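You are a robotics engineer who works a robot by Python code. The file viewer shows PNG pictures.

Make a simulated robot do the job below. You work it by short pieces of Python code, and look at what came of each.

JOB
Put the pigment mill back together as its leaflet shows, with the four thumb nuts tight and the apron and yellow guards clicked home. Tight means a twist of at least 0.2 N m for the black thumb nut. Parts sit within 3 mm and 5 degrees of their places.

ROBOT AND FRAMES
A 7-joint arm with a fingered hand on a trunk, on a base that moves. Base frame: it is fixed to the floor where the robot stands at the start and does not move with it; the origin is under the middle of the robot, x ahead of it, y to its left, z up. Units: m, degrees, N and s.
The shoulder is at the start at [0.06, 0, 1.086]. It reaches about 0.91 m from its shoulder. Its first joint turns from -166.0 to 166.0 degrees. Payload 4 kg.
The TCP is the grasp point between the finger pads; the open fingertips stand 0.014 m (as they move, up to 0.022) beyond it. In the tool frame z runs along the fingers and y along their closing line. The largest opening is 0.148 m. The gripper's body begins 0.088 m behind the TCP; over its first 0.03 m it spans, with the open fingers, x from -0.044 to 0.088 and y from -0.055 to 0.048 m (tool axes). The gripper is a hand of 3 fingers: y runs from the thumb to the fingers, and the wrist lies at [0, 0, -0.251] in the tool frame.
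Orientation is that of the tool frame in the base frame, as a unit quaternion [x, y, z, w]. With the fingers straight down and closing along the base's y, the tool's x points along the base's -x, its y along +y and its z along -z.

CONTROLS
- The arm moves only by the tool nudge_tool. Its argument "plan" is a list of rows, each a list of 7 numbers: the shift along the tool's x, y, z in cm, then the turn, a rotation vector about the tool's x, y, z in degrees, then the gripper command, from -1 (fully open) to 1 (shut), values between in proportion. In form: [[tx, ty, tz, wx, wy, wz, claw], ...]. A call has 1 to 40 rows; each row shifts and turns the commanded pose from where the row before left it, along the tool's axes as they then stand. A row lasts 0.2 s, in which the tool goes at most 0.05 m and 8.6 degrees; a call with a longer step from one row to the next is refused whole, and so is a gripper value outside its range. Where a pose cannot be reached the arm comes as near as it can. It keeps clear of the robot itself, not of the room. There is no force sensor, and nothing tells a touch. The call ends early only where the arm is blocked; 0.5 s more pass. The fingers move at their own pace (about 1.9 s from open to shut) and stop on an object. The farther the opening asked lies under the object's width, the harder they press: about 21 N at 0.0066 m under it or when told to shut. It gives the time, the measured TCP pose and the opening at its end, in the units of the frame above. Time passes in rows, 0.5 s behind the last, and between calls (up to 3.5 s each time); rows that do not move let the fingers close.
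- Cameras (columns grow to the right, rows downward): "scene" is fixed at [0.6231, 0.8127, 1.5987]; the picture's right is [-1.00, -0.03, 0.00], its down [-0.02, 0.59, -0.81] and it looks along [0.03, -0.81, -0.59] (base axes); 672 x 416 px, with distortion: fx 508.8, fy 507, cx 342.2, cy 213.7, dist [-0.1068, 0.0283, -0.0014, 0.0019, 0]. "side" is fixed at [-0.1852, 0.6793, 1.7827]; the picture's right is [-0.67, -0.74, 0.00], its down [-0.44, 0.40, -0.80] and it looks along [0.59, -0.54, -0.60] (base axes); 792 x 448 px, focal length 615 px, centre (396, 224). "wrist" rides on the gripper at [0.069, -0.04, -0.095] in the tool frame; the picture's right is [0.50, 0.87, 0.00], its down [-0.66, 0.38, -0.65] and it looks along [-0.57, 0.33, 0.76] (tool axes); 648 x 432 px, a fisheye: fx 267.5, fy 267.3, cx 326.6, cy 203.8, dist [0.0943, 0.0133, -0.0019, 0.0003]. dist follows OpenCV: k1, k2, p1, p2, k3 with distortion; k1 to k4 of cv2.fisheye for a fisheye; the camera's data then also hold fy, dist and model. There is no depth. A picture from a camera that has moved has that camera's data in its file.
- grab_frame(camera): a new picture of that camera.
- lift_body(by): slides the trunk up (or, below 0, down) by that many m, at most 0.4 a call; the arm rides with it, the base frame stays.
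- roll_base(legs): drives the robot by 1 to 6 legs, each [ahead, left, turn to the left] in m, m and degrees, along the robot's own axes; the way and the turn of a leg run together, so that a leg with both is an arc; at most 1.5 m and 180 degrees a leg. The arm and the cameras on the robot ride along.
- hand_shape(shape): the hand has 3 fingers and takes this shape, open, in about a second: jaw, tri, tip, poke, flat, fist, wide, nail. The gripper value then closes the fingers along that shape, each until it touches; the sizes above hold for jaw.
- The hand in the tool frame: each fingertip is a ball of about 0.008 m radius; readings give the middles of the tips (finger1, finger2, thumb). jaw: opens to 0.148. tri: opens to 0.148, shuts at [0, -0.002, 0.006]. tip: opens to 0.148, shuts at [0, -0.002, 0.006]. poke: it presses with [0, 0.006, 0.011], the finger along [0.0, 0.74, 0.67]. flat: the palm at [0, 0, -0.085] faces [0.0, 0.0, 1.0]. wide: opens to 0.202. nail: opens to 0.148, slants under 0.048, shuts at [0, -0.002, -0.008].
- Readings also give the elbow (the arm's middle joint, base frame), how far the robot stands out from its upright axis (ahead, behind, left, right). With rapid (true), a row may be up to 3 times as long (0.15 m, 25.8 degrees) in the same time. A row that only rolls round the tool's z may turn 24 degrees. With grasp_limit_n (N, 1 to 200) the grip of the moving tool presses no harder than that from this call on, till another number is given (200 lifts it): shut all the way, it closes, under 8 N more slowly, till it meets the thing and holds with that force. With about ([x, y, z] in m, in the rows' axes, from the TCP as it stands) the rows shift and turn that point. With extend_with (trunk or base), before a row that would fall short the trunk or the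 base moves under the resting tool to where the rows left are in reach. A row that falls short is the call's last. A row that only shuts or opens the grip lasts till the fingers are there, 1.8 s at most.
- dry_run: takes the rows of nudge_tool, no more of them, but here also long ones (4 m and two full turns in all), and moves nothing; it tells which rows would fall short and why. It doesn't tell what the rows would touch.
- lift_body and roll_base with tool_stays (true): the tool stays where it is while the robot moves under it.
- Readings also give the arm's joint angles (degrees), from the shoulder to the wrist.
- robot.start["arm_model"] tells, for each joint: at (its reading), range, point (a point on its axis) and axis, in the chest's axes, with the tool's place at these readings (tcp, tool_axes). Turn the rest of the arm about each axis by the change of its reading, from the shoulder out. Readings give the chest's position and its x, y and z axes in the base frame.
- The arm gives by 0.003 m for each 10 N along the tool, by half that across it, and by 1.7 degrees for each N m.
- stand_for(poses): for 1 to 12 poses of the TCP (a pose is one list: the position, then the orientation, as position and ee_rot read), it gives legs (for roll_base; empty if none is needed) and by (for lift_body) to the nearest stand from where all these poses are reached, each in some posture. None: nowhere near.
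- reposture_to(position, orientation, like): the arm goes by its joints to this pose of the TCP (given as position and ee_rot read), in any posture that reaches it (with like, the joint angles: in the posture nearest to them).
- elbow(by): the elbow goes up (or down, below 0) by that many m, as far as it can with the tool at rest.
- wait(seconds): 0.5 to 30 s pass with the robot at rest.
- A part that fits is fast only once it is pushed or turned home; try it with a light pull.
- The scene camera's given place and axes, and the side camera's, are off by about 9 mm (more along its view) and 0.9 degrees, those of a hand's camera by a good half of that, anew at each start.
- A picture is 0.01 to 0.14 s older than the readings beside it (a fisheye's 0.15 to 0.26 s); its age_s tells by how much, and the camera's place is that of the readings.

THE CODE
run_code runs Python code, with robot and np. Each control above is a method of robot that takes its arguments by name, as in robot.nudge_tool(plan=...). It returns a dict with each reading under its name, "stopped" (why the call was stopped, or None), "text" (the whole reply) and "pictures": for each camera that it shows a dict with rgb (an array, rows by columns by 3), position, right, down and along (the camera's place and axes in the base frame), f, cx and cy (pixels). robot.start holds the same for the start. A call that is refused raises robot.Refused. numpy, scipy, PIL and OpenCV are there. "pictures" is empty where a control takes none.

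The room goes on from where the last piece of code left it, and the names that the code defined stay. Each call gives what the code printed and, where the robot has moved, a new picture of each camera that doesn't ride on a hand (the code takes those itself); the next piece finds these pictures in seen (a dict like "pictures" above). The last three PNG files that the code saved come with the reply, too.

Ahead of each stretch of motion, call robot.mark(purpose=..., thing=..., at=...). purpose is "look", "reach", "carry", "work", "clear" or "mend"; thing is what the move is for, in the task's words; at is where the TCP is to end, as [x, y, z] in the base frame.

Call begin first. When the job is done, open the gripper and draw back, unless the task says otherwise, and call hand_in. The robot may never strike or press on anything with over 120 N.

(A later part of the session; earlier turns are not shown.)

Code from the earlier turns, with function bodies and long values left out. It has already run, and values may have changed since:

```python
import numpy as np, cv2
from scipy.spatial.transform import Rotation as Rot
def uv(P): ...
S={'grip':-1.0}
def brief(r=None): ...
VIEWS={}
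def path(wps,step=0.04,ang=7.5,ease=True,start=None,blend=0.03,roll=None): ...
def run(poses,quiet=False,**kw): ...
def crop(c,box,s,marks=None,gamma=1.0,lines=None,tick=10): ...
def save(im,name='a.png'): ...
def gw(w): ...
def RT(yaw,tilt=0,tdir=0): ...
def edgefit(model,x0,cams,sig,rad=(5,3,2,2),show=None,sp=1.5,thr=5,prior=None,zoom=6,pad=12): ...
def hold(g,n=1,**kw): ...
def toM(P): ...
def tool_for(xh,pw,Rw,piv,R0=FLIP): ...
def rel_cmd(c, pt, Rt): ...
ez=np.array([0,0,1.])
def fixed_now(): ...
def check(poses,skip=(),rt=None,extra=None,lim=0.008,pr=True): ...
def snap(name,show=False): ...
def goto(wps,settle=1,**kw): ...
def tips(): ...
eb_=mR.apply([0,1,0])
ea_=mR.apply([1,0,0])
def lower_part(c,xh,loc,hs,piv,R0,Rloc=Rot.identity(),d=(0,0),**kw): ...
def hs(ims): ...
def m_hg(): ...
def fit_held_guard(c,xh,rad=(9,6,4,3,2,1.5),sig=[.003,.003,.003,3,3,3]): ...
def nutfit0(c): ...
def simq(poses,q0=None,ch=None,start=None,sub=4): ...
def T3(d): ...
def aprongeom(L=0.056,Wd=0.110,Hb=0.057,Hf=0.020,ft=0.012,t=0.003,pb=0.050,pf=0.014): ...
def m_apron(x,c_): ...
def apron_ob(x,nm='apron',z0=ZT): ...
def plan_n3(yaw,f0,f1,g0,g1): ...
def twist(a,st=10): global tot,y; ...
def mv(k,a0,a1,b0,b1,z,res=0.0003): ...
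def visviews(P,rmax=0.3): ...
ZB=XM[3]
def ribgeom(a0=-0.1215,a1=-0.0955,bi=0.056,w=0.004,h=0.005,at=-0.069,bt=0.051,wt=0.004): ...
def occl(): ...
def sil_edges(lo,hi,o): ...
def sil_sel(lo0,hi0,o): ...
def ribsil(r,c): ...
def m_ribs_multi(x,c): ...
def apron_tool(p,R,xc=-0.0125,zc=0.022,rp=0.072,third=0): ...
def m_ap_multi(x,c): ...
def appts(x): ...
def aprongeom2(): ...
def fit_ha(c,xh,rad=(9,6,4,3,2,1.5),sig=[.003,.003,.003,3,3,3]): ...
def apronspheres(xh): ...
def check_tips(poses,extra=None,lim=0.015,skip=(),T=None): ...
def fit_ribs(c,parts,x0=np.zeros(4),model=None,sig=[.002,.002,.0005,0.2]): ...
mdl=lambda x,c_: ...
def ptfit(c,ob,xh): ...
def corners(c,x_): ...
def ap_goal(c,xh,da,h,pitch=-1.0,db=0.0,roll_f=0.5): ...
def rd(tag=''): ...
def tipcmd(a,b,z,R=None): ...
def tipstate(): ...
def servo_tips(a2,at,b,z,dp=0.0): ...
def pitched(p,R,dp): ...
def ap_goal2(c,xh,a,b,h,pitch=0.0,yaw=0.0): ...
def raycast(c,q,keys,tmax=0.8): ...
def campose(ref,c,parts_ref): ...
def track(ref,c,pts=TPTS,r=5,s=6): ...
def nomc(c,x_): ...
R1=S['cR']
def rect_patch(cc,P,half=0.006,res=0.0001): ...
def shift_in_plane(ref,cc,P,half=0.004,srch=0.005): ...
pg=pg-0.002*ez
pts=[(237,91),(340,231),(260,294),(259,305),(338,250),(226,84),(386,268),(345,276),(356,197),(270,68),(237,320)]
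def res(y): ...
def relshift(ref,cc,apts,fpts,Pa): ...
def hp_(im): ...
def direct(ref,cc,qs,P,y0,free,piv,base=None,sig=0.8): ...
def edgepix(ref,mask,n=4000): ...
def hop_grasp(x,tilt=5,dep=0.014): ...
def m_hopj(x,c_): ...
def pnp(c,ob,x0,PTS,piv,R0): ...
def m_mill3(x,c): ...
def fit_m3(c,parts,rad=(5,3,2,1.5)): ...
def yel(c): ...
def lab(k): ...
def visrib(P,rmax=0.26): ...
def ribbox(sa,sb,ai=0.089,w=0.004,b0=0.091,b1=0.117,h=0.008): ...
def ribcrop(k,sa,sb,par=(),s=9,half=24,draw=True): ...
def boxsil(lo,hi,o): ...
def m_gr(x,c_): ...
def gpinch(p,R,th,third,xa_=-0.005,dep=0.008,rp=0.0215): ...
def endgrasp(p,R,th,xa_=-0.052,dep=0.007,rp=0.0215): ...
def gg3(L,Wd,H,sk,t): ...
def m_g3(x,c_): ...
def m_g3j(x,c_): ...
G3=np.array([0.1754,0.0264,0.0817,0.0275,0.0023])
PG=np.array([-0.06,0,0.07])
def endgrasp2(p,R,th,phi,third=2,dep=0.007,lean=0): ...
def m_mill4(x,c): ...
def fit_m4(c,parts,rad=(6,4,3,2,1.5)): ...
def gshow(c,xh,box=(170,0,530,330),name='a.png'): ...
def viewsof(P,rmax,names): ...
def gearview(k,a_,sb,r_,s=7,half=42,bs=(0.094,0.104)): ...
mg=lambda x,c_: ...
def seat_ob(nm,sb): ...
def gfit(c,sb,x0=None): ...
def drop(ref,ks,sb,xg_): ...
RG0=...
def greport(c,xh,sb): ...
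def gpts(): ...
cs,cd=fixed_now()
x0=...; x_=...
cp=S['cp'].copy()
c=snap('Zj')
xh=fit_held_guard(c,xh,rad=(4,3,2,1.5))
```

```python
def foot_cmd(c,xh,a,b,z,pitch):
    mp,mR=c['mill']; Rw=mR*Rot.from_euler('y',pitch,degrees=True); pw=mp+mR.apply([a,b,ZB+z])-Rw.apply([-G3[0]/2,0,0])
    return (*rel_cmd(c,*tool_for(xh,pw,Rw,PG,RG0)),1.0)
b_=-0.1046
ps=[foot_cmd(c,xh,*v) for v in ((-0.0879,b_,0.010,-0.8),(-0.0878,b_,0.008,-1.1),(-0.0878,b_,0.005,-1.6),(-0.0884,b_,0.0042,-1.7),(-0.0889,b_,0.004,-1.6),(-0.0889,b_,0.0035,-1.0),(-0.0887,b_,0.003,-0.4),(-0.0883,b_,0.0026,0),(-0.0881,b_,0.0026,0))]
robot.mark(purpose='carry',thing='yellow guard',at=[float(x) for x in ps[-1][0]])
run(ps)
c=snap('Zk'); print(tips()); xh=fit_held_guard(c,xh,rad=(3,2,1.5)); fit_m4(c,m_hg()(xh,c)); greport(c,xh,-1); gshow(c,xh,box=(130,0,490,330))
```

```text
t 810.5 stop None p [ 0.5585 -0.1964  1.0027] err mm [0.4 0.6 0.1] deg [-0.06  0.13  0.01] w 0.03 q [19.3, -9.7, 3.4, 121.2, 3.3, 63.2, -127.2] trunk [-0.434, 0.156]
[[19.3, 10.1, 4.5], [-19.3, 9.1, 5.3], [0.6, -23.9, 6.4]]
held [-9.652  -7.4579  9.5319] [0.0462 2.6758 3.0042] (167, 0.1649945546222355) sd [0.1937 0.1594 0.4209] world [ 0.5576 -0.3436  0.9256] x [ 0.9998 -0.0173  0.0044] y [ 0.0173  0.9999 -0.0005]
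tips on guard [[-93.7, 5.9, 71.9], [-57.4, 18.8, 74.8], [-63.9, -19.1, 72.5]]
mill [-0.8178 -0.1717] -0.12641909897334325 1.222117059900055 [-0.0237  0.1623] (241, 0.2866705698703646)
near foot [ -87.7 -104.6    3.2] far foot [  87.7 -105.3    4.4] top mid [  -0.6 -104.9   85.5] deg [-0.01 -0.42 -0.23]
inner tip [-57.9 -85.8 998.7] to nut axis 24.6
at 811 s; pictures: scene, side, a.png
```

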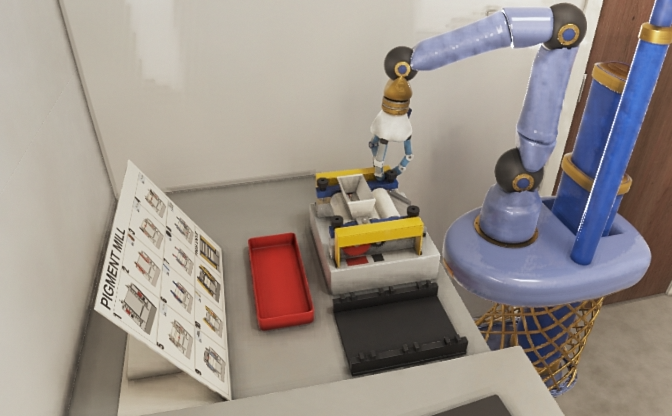

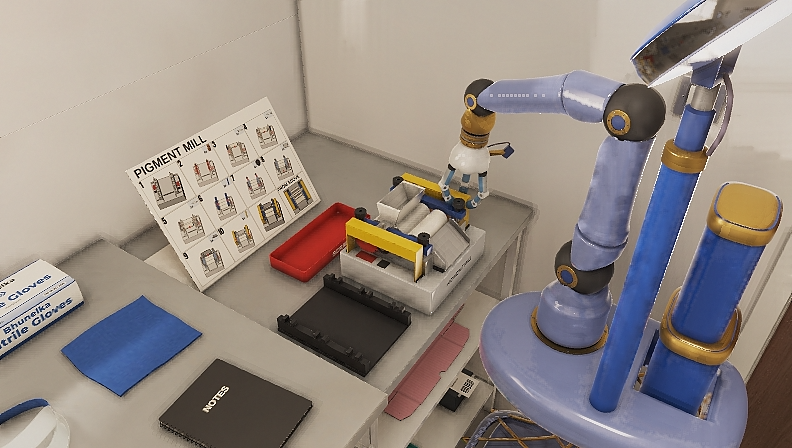

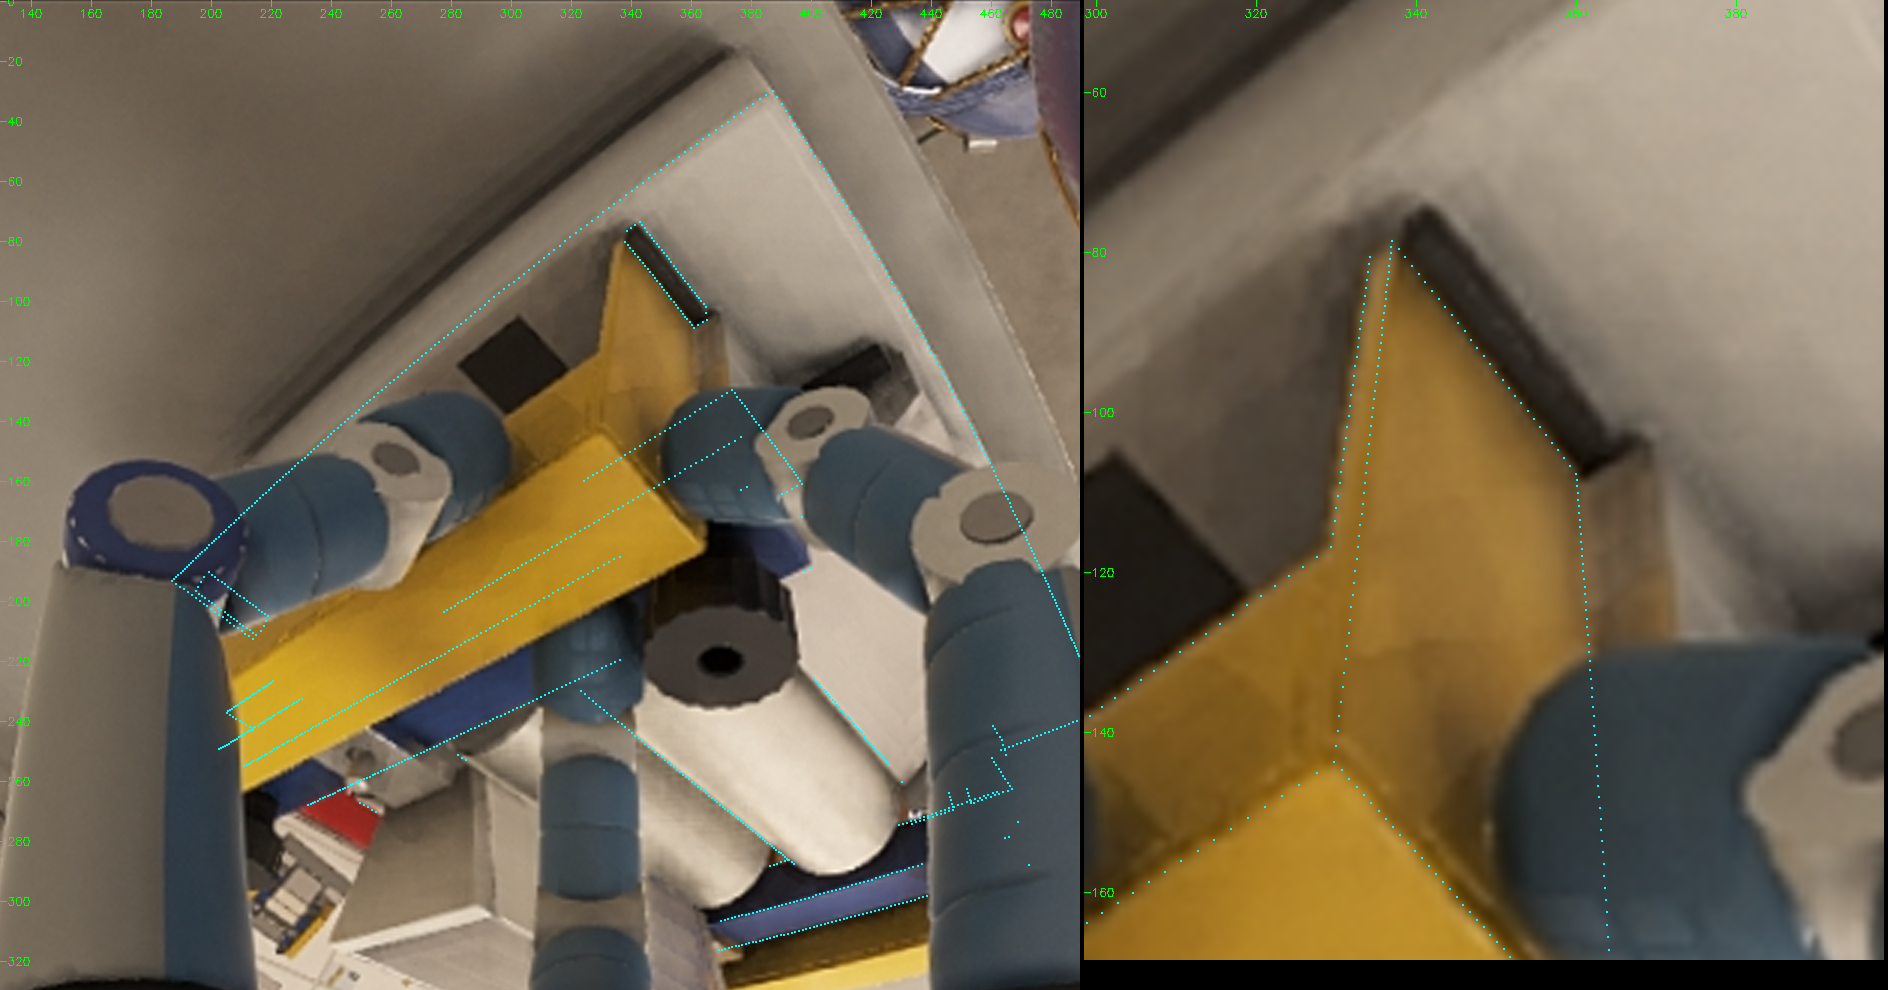

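```python
cp=S['cp']-ez*0.001
run([(cp,S['cR'],1.0)]*2,quiet=True)
robot.mark(purpose='clear',thing='yellow guard',at=[float(x) for x in cp+ez*0.025])
gR=gw(2*(0.031-0.008))
hold(gR,2,grasp_limit_n=200)
c=snap('Zm'); print(tips()); xh2=xh+[0,0,0.002,0,0,0]; xh2=fit_held_guard(c,xh2,rad=(4,3,2,1.5)); fit_m4(c,m_hg()(xh2,c)); greport(c,xh2,-1); gshow(c,xh2,box=(130,0,490,330))
```

```text
t 812.7 stop None p [ 0.558  -0.1955  1.0028] err mm [-0.1  1.5  1.2] deg [ 0.01 -0.09  0.  ] w 0.0453 q [19.3, -9.7, 3.4, 121.4, 3.3, 62.9, -127.2] trunk [-0.434, 0.156]
[[26.4, 14.8, 5.5], [-27.1, 14.8, 5.5], [0.5, -31.3, 6.6]]
held [-9.5002 -7.488   9.8309] [0.6932 3.1683 2.529 ] (222, 0.15244600780110096) sd [0.1385 0.1116 0.2967] world [ 0.5573 -0.3436  0.9242] x [ 0.9999 -0.0103  0.0023] y [ 0.0103  0.9998 -0.0146]
tips on guard [[-101.7, 8.2, 70.4], [-51.9, 26.9, 76.0], [-61.3, -25.9, 72.3]]
mill [-1.3658  0.6431] -0.08056855806360674 1.6400291814189087 [0.0172 0.0694] (237, 0.2476646909566197)
near foot [ -87.6 -106.     1.7] far foot [  87.8 -105.6    2.3] top mid [  -0.2 -104.6   83.7] deg [-0.85 -0.2   0.12]
inner tip [-52.1 -77.9 998. ] to nut axis 28.0
at 813 s; pictures: scene, side, a.png
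```

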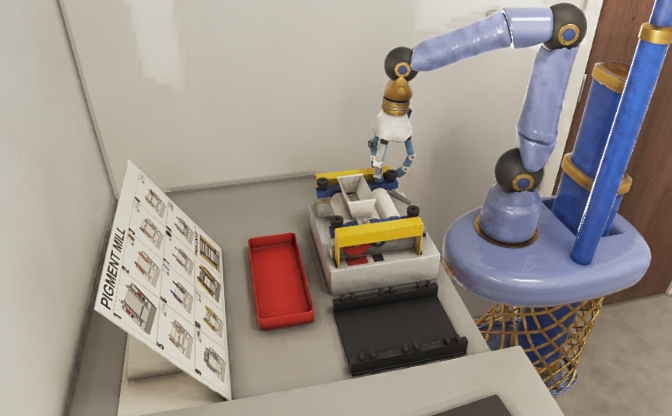

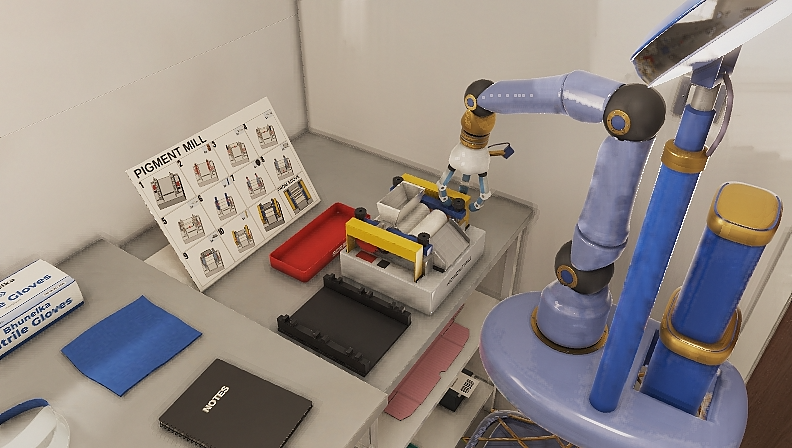

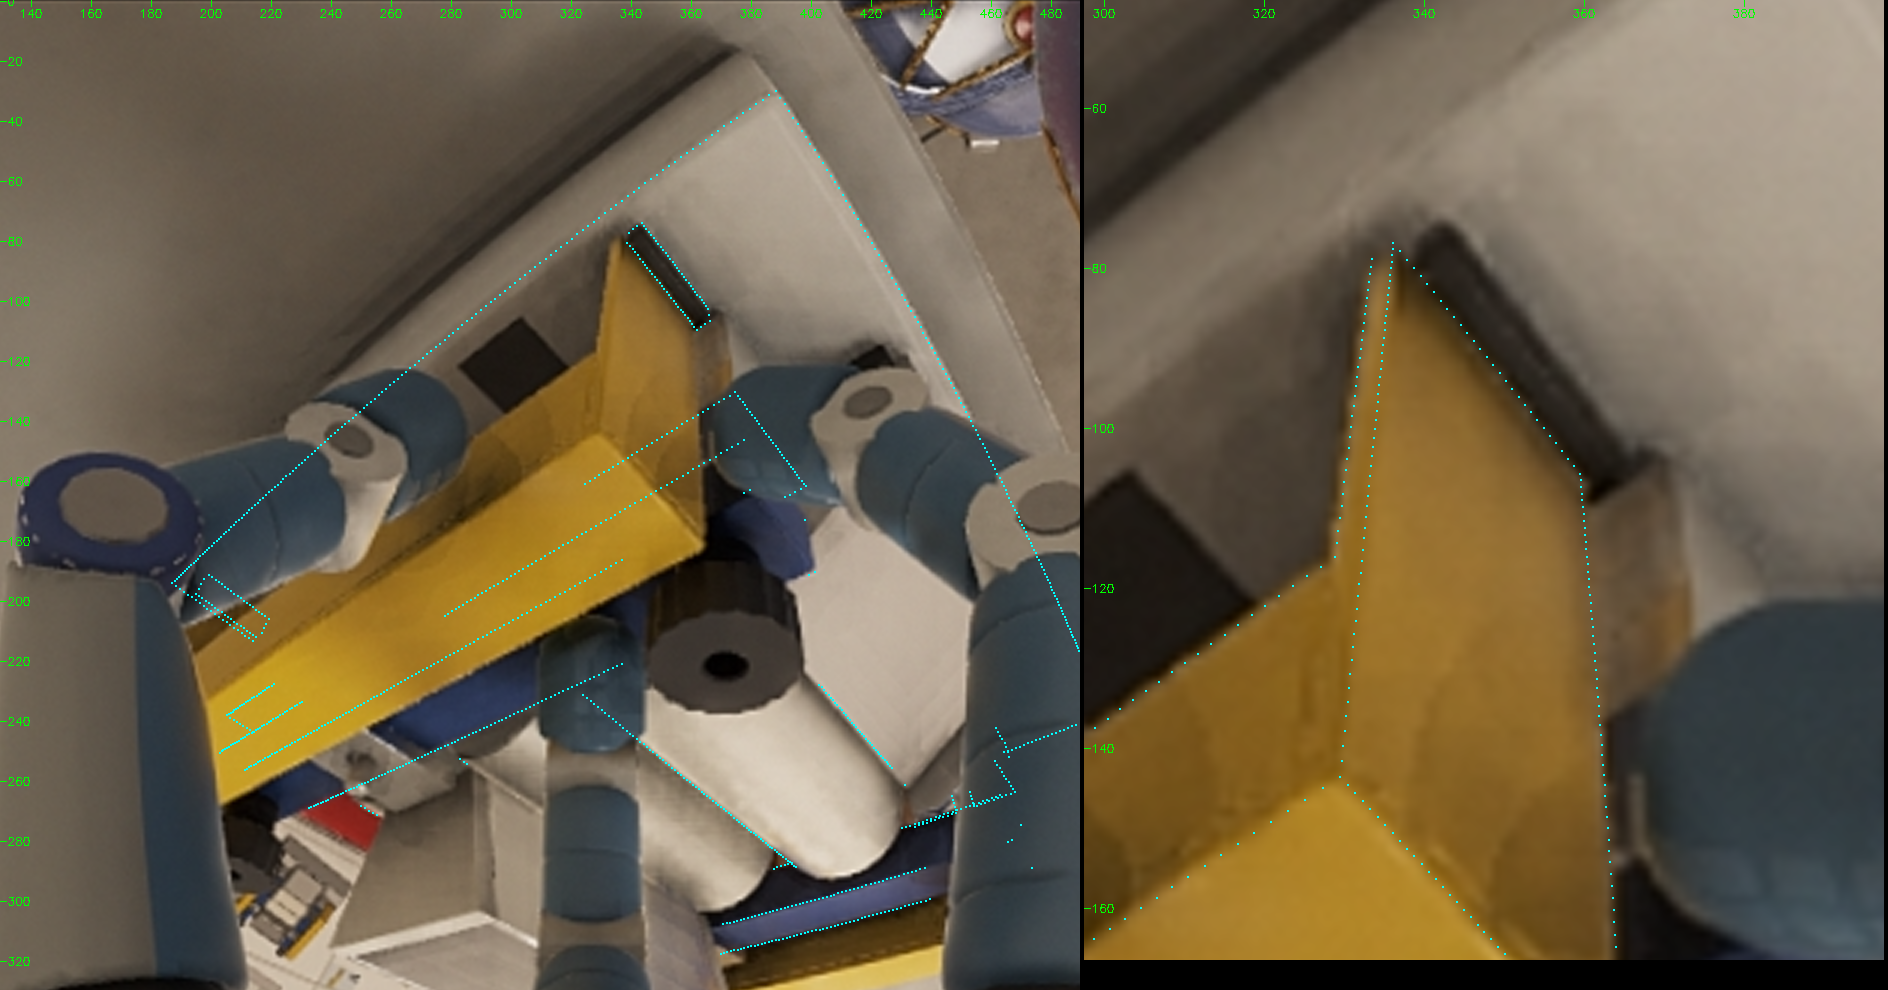

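```python
seat_ob('gR',-1)
mp,mR=c['mill']; Rpr=RT(380,0,0); ppr=mp+mR.apply([0,-0.1048,ZB+G3[2]+0.0015+0.0135])
pc,Rc=rel_cmd(c,ppr,Rpr); cp,cR=S['cp'].copy(),S['cR']
ps=[(cp+ez*0.006+ea_*0.001,cR,gR),(cp+ez*0.018+ea_*0.002,cR,gR),(cp+ez*0.028+ea_*0.005,cR,1.0)]
ps+=[(p,R,1.0) for p,R,g in path([(pc+ez*0.016-ea_*0.01,Rc,1.0),(pc+ez*0.014,Rc,1.0)],start=ps[-1],step=0.012,blend=0.01)]
m=check(ps,rt=0.031,lim=0.008); check(ps[3:]+[(pc+ez*0.004,Rc,1)],rt=0.008,lim=0.01)
if m>-0.001:
    robot.mark(purpose='reach',thing='yellow guard',at=[float(x) for x in pc])
    run(ps+[ps[-1]]); print(tips())
    if S['r']['width']<0.01:
        goto([(pc+ez*0.005,Rc,1.0)],step=0.006,settle=2); cpre=snap('Zn'); x_,T=gfit(cpre,-1); gshow(cpre,x_,box=(150,0,510,330))
```

```text
clearance mm {'NFR': (5.1, 0), 'gR': (3.9, 0), 'gR_a': (6.3, 1)}
clearance mm {'NFR': (9.6, 0), 'gR': (4.4, 7)}
t 815.4 stop None p [ 0.6293 -0.1778  1.0317] err mm [ 0.   3.9 -0.1] deg [-0.17  0.49  0.11] w 0.0 q [16.9, 5.6, 5.7, 99.3, -0.7, 75.6, -120.9] trunk [-0.434, 0.156]
[[7.3, 4.2, 6.2], [-5.6, 4.8, 7.0], [-0.1, -5.9, 7.5]]
t 816.6 stop None p [ 0.6295 -0.1801  1.0228] err mm [0.2 1.6 0. ] deg [-0.17  0.49  0.11] w 0.0 q [16.9, 5.9, 5.6, 100.7, -0.7, 74.0, -120.9] trunk [-0.434, 0.156]
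mill [-0.7132  0.2111] -0.02445173395656386 1.5044811244356717 [0.1117 0.0083] (175, 0.15228709502283602)
near foot [ -87.1 -105.9    2.4] far foot [  88.3 -106.     3.5] top mid [   0.1 -105.    84.6] deg [-0.64 -0.35 -0.04]
inner tip [   2.3  -98.3 1015.4] to nut axis 85.5
q (204, 0.11840605546626269) tips on guard [[-7.2, 1.2, 94.1], [2.3, 6.6, 92.0], [1.3, -4.6, 92.6]]
at 817 s; pictures: scene, side, a.png
```

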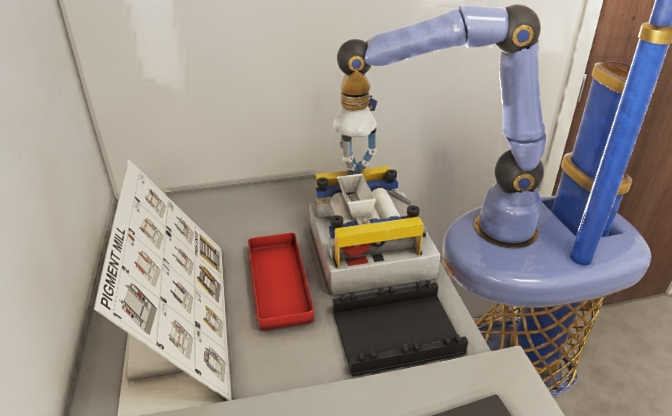

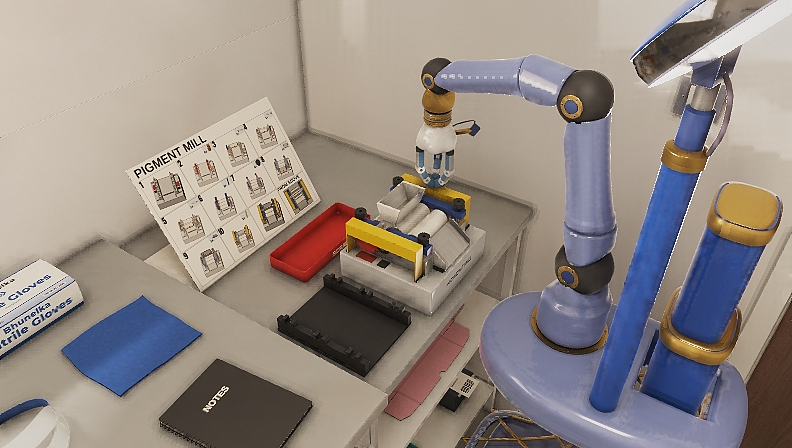

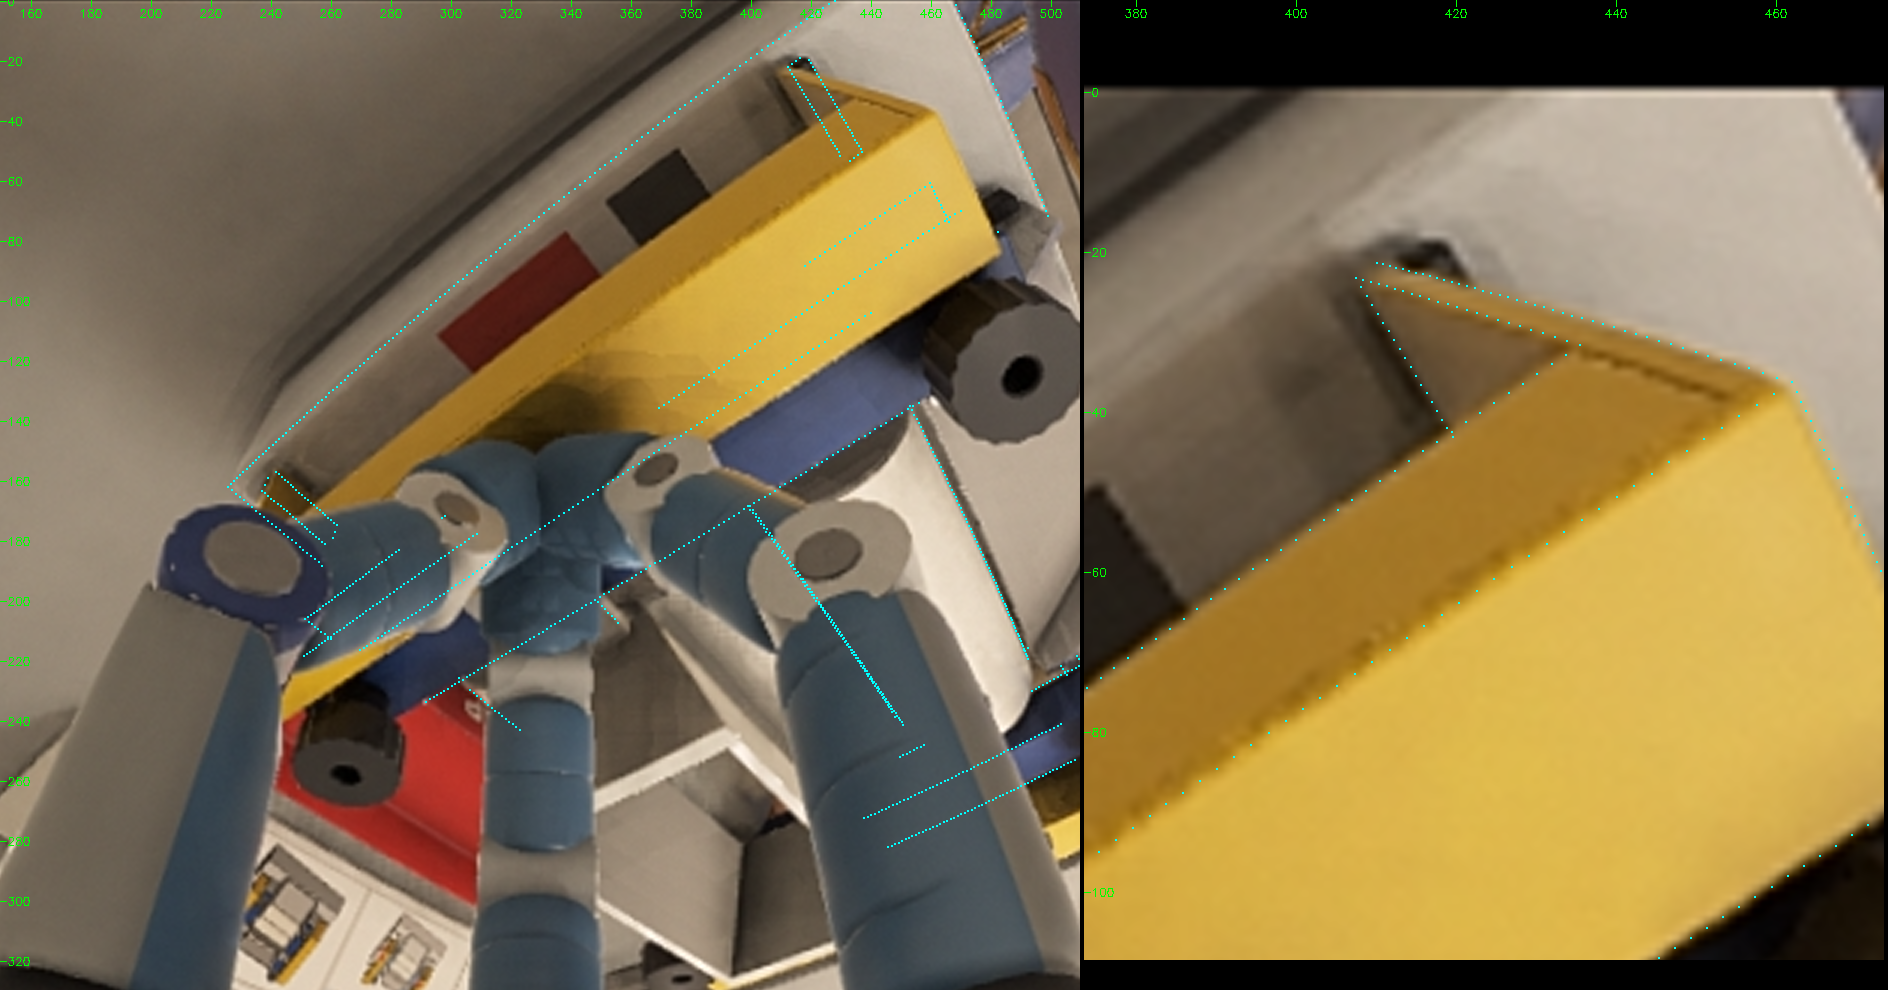

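```python
gap=T[:,2].mean()-G3[2]-0.0068; lat=T[:,1].mean(); print('gap',gap,'lat',lat)
base=S['cp']-ez*gap-eb_*lat*0.7+ea_*0.001; R_=S['cR']
robot.mark(purpose='work',thing='yellow guard',at=[float(x) for x in base-ez*0.001])
goto([(base-ez*0.011,R_,1.0)],step=0.0035,settle=1,quiet=True); print('defl',np.round(uv(S['p']-S['cp'])*1000,1),'z',S['p'][2]); snap('Zo')
goto([(base+ez*0.005,R_,1.0)],step=0.008,settle=2); cpost=snap('Zq')
gfit(cpost,-1); drop(cpre,('Zo','Zq'),-1,x_)
save(hs([crop(VIEWS[k],(380,0,530,160),4) for k in ('Zn','Zo','Zq')]),'a.png')
```

```text
gap 0.00442020026002181 lat 0.001075144188968071
defl [ 1.   2.1 10.3] z 1.0177
t 819.4 stop None p [ 0.6311 -0.1806  1.0243] err mm [0.7 1.5 0.9] deg [-0.17  0.49  0.11] w 0.0 q [16.9, 6.1, 5.6, 100.3, -0.7, 74.2, -121.0] trunk [-0.434, 0.156]
mill [-0.292   0.2834] -0.033935748049894854 1.5389758637834896 [ 0.0916 -0.0163] (170, 0.13774993375553643)
near foot [ -87.7 -105.9    1.3] far foot [  87.7 -105.9    1.8] top mid [  -0.2 -105.1   83.2] deg [-0.55 -0.15  0.  ]
inner tip [   2.4 -100.2 1016.8] to nut axis 86.2
q (206, 0.1522929906197565) tips on guard [[-5.9, 0.2, 95.9], [2.6, 4.7, 94.8], [2.6, -5.6, 94.4]]
Zo fixed [ 0.7  0.1 -0.5] 0.131 | z only -1.67 0.069 | 6dof [-0.4  -0.02 -1.32] [0.17 0.21 0.06] 0.047
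Zq fixed [0.3 0.1 0.1] 0.069 | z only -1.4 0.064 | 6dof [-0.35  0.08 -1.09] [0.2  0.16 0.07] 0.048
at 819 s; pictures: scene, side, a.png
```

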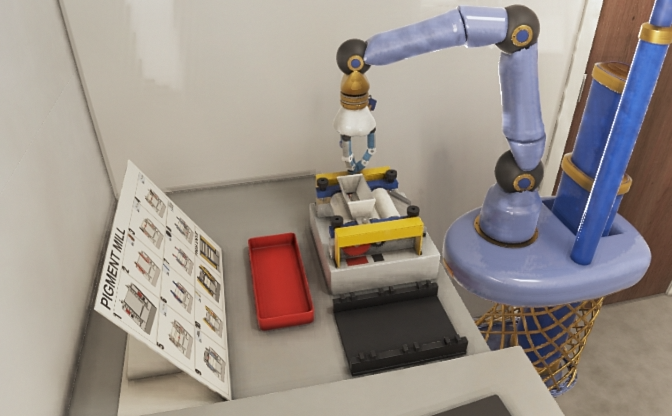

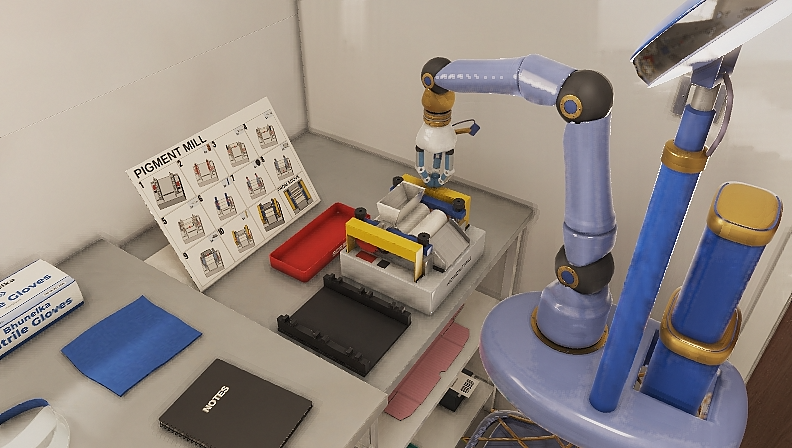

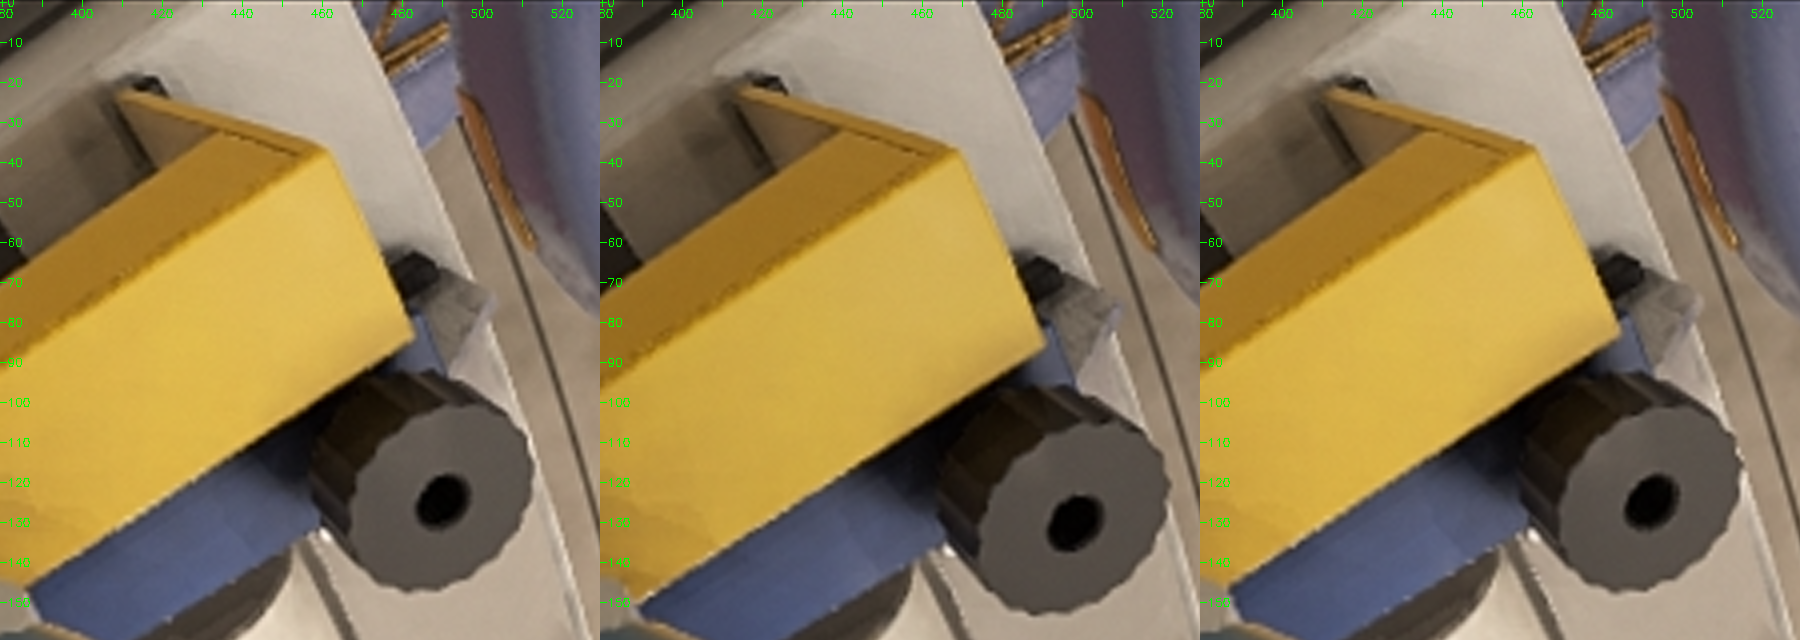

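```python
cY=VIEWS['Zm']; pT=cY['cp']+ea_*0.003+ez*0.0003; RT_=cY['cR']; gT=gw(2*(0.034-0.008))
ps=path([(S['cp']+ez*0.006-ea_*0.02,S['cR'],gT),(pT+ez*0.027,RT_,gT),(pT,RT_,gT)],step=0.015,blend=0.012); ps=[(p,R,gT) for p,R,g in ps]
m=check(ps,lim=0.008)
if m>0:
    robot.mark(purpose='reach',thing='yellow guard',at=[float(x) for x in pT])
    run(ps+[ps[-1]],quiet=True); c0=snap('Zr')
    hold(1.0,3,grasp_limit_n=1); print(tips()); c1=snap('Zs'); x1_,T=gfit(c1,-1)
    if T[1,1]<0.023 and T[2,1]>-0.023 and T[1:,2].max()<0.079:
        cp=S['cp'].copy(); robot.mark(purpose='work',thing='yellow guard',at=[float(x) for x in cp+ez*0.004])
        run([(cp+ez*h,S['cR'],1.0) for h in (0.0013,0.0027,0.004,0.004)]); print(tips())
        c2=snap('Zt'); x2_,T=gfit(c2,-1); drop(c1,('Zt',),-1,x1_)
        save(hs([crop(VIEWS[k],(200,40,460,290),3.6) for k in ('Zs','Zt')]),'a.png')
```

```text
clearance mm {'barRs': (2.7, 7), 'NFR': (5.2, 3), 'hopS3': (6.0, 0), 'gR': (6.7, 7), 'gR_a': (7.4, 7)}
t 823.1 stop None p [ 0.5605 -0.1952  1.0022] err mm [-0.5  1.1  0.3] deg [-0.11  0.24  0.12] w 0.0334 q [18.4, -9.1, 2.8, 120.8, 3.0, 63.1, -126.6] trunk [-0.434, 0.156]
[[22.0, 12.8, 6.5], [-19.2, 11.2, 5.6], [-0.1, -26.3, 5.4]]
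mill [-1.3954 -0.211 ] -0.10380166529966262 1.5407138431269871 [0.0149 0.1257] (246, 0.2647361387105273)
near foot [ -87.2 -105.    -0.1] far foot [  88.2 -104.9    1.1] top mid [   0.  -104.6   82.2] deg [-0.26 -0.37  0.01]
inner tip [-55.4 -83.7 997.3] to nut axis 26.0
q (183, 0.18905240283473468) tips on guard [[-94.3, 7.9, 72.0], [-55.5, 20.9, 76.8], [-60.1, -20.9, 75.7]]
t 824.1 stop None p [ 0.561  -0.1954  1.0058] err mm [-0.   0.9 -0.1] deg [-0.11  0.24  0.12] w 0.0338 q [18.4, -9.3, 2.8, 120.3, 2.9, 63.8, -126.6] trunk [-0.434, 0.156]
[[22.0, 12.8, 6.5], [-19.2, 11.2, 5.6], [-0.1, -26.3, 5.4]]
mill [-1.2663  0.2905] -0.11839562455568986 2.4680312004291163 [-0.0092  0.0935] (251, 0.2730137244433503)
near foot [ -87.2 -105.3    0.3] far foot [  88.2 -105.1    1.2] top mid [   0.  -104.7   82.4] deg [-0.38 -0.32  0.06]
inner tip [-55.3 -84.1 999.9] to nut axis 26.3
q (177, 0.16536603483901524) tips on guard [[-94.2, 7.6, 74.2], [-55.3, 20.6, 79.1], [-59.9, -21.2, 77.9]]
Zt fixed [-0.   0.6  0.8] 0.08 | z only 0.03 0.049 | 6dof [ 0.01  0.02 -0.16] [-0.07  0.11  0.06] 0.048
at 824 s; pictures: scene, side, a.png
```

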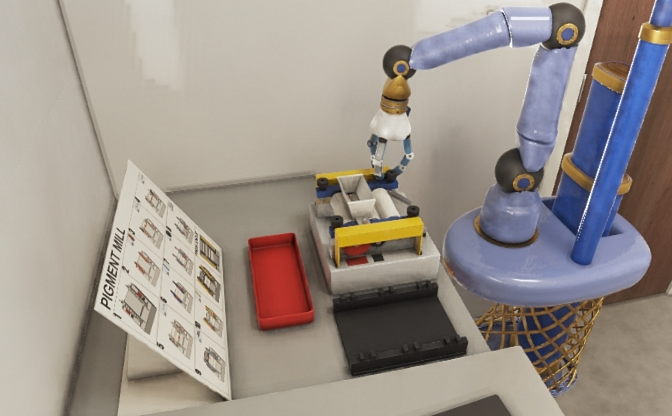

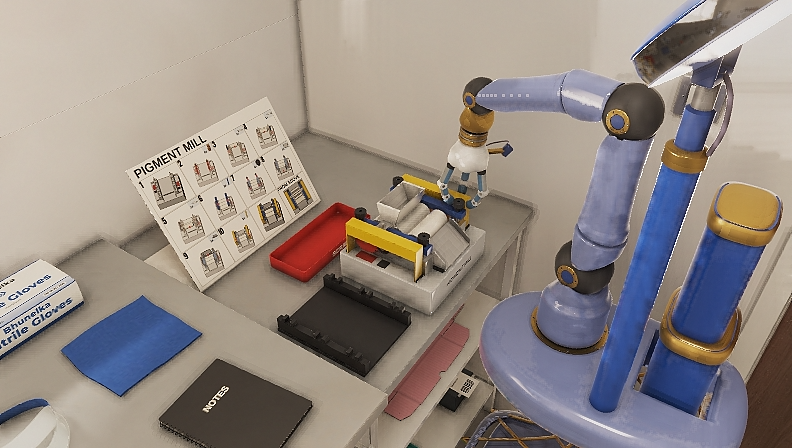

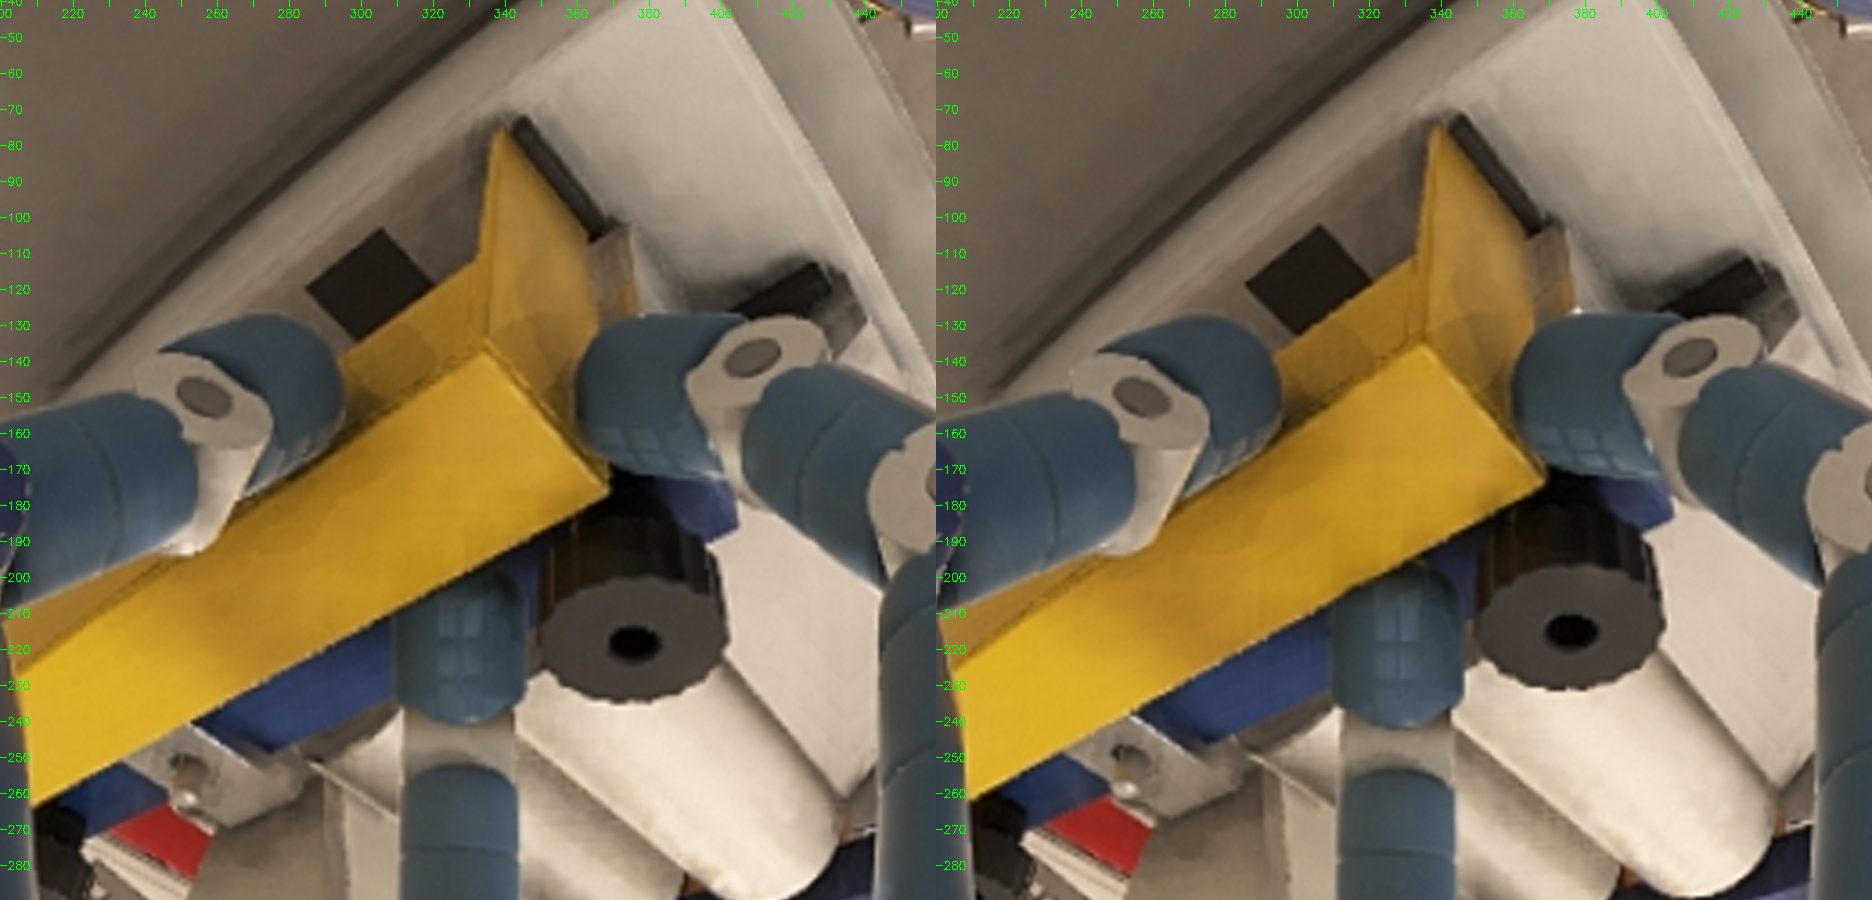

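```python
cp,cR=S['cp'].copy(),S['cR']; gA=gw(0.140)
pA=pg-ea_*0.001+ez*0.001-eb_*0.001
ps=[(cp,cR,gT),(cp+ez*0.004,cR,gT)]
p2=path([(cp+ez*0.04-ea_*0.008,cR,gT),(pA+ez*0.085-ea_*0.004,R1,gA),(pA+ez*0.04-ea_*0.002,R1,gA),(pA,R1,gA)],start=ps[-1],step=0.02,blend=0.03)
p2=[(p,R,(gT if i<2 else gA)) for i,(p,R,g) in enumerate(p2)]
m=check(p2,lim=0.008); Q,E,e=simq(ps+p2,sub=2); print(len(p2),e,np.round(Q[-1]),Q[:,3].max())
if m>0.0005:
    robot.mark(purpose='reach',thing='apron',at=[float(x) for x in pA])
    run(ps+p2+[p2[-1]]*2,grasp_limit_n=200); rd('open'); cA0=snap('AA0')
    print(track(VIEWS['Wb'],cA0,pts,s=10))
    save(hs([crop(VIEWS[k],(100,20,440,340),2.8) for k in ('Wb','AA0')]),'a.png')
```

```text
clearance mm {'cheekL': (4.6, 12), 'cheekR': (4.6, 12), 'barLs': (6.6, 10), 'barRs': (6.7, 10), 'NFR': (7.2, 0), 'rib1': (6.2, 12), 'apronSF0-1': (5.5, 12), 'apronSF01': (4.8, 12), 'apronSP1': (4.8, 12), 'apronSF1-1': (3.5, 12), 'apronSF11': (2.2, 12), 'apronSP2': (3.8, 12), 'apronSF2-1': (4.3, 12), 'apronSF21': (2.6, 12)}
13 3.5744072863926704e-07 [  12.  -25.   14.  145.    9.   49. -123.] 145.0583152057792
t 828.2 stop None p [ 0.4606 -0.1166  0.941 ] err mm [-0.1  1.5  0.1] deg [-0.34  0.29 -0.28] w 0.1397 q [12.5, -24.9, 14.8, 144.6, 8.9, 50.0, -122.5] trunk [-0.434, 0.156]
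open defl [0.3 1.5 0.1] tips [[-107.6, 67.8, 943.0], [-108.6, -66.2, 940.5]] f2 [-67.7, 38.7, 6.1]
[(-1.2, 1.8), (0.2, 0.4), (0.6, 0.4), (1.0, 0.0), (0.2, 0.0), (-0.6, 2.8), (0.4, 1.8), (0.6, 1.8), (0.2, 2.0), (-0.6, 2.6), (0.8, 2.2)]
at 828 s; pictures: scene, side, a.png
```

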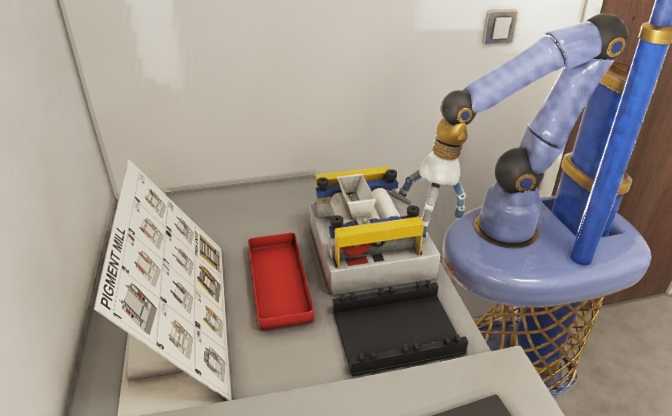

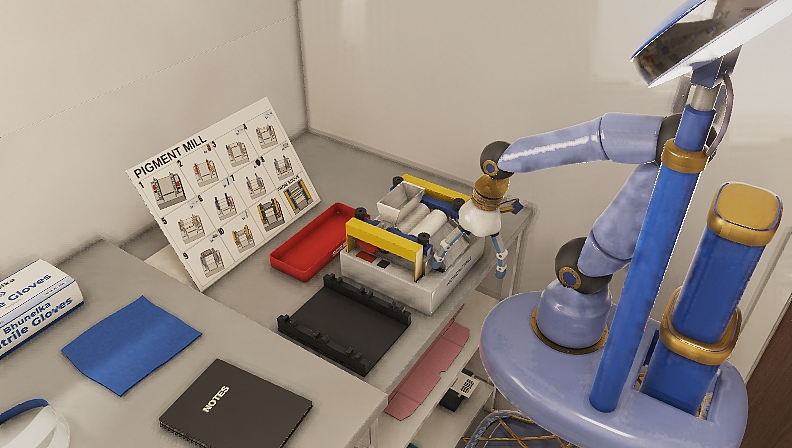

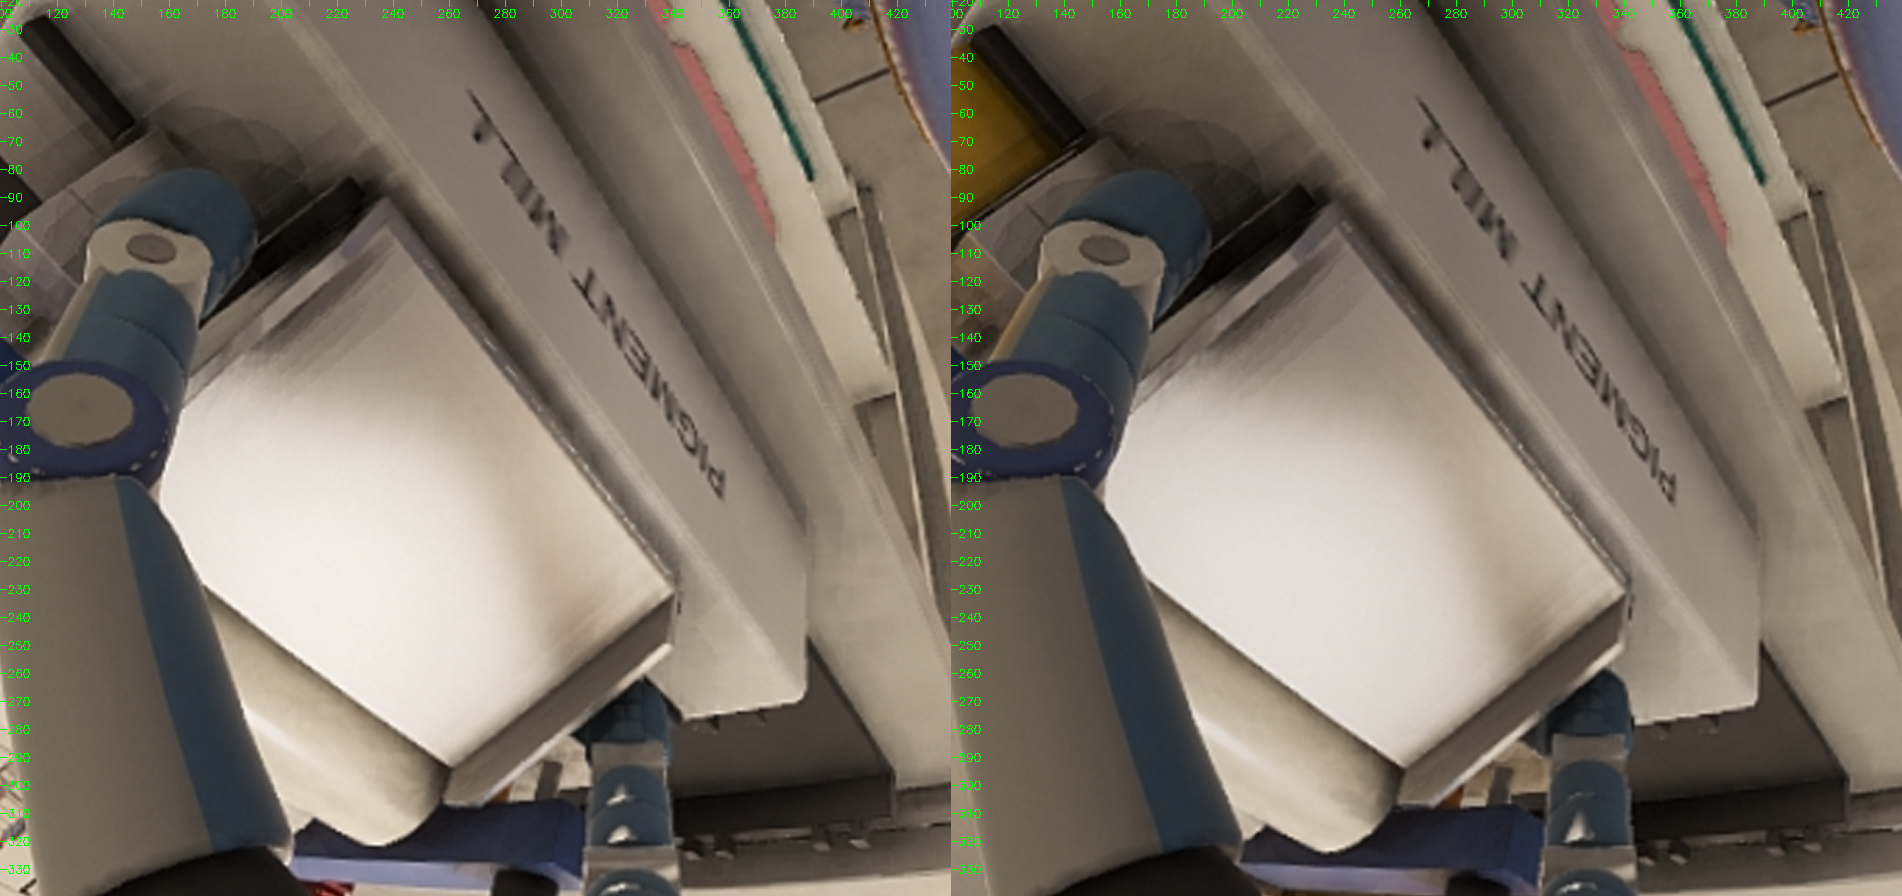

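```python
import inspect
brief()
```

```text
t 828.2 stop None p [ 0.4606 -0.1166  0.941 ] err mm [-0.1  1.5  0.1] deg [-0.34  0.29 -0.28] w 0.1397 q [12.5, -24.9, 14.8, 144.6, 8.9, 50.0, -122.5] trunk [-0.434, 0.156]
at 828 s; pictures: none, as the robot has not moved
```

```python
print(pts); print(toM(pA), toM(S['cp']), S['grip'])
```

```text
[(237, 91), (340, 231), (260, 294), (259, 305), (338, 250), (226, 84), (386, 268), (345, 276), (356, 197), (270, 68), (237, 320)]
[-0.1479 -0.0008  0.9409] [-0.1479 -0.0008  0.9409] -0.8918918918918921
at 828 s; pictures: none, as the robot has not moved
```

```python
robot.mark(purpose="work",thing="apron (light pull check)",at=(pA+0.004*ez).tolist())
hold(1.0,2,grasp_limit_n=1)
print(np.round([toM(t)*1000 for t in tips()],1))
c1=snap('AA1')
print(track(VIEWS['AA0'],c1,pts))
save(hs([crop(VIEWS['AA0'],(150,20,450,380),2.5,tick=20),crop(c1,(150,20,450,380),2.5,tick=20)]),'a.png')
```

```text
t 829.7 stop None p [ 0.4606 -0.1166  0.9412] err mm [-0.1  1.5  0.3] deg [-0.34  0.29 -0.28] w 0.1194 q [12.5, -24.9, 14.8, 144.6, 8.9, 50.0, -122.5] trunk [-0.434, 0.156]
[[ 53858.8  14458.    6400. ]
 [-51887.6  51012.9   6500. ]
 [-19580.2 -71282.3   5700. ]]
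[(-0.8, -1.2), (0.8, -1.6), (1.0, -0.8), (0.8, -0.6), (1.0, -1.4), (0.0, -0.2), (0.0, -0.4), (0.0, -0.4), (0.0, -0.2), (0.0, -0.2), (-0.6, -0.4)]
at 830 s; pictures: scene, side, a.png
```

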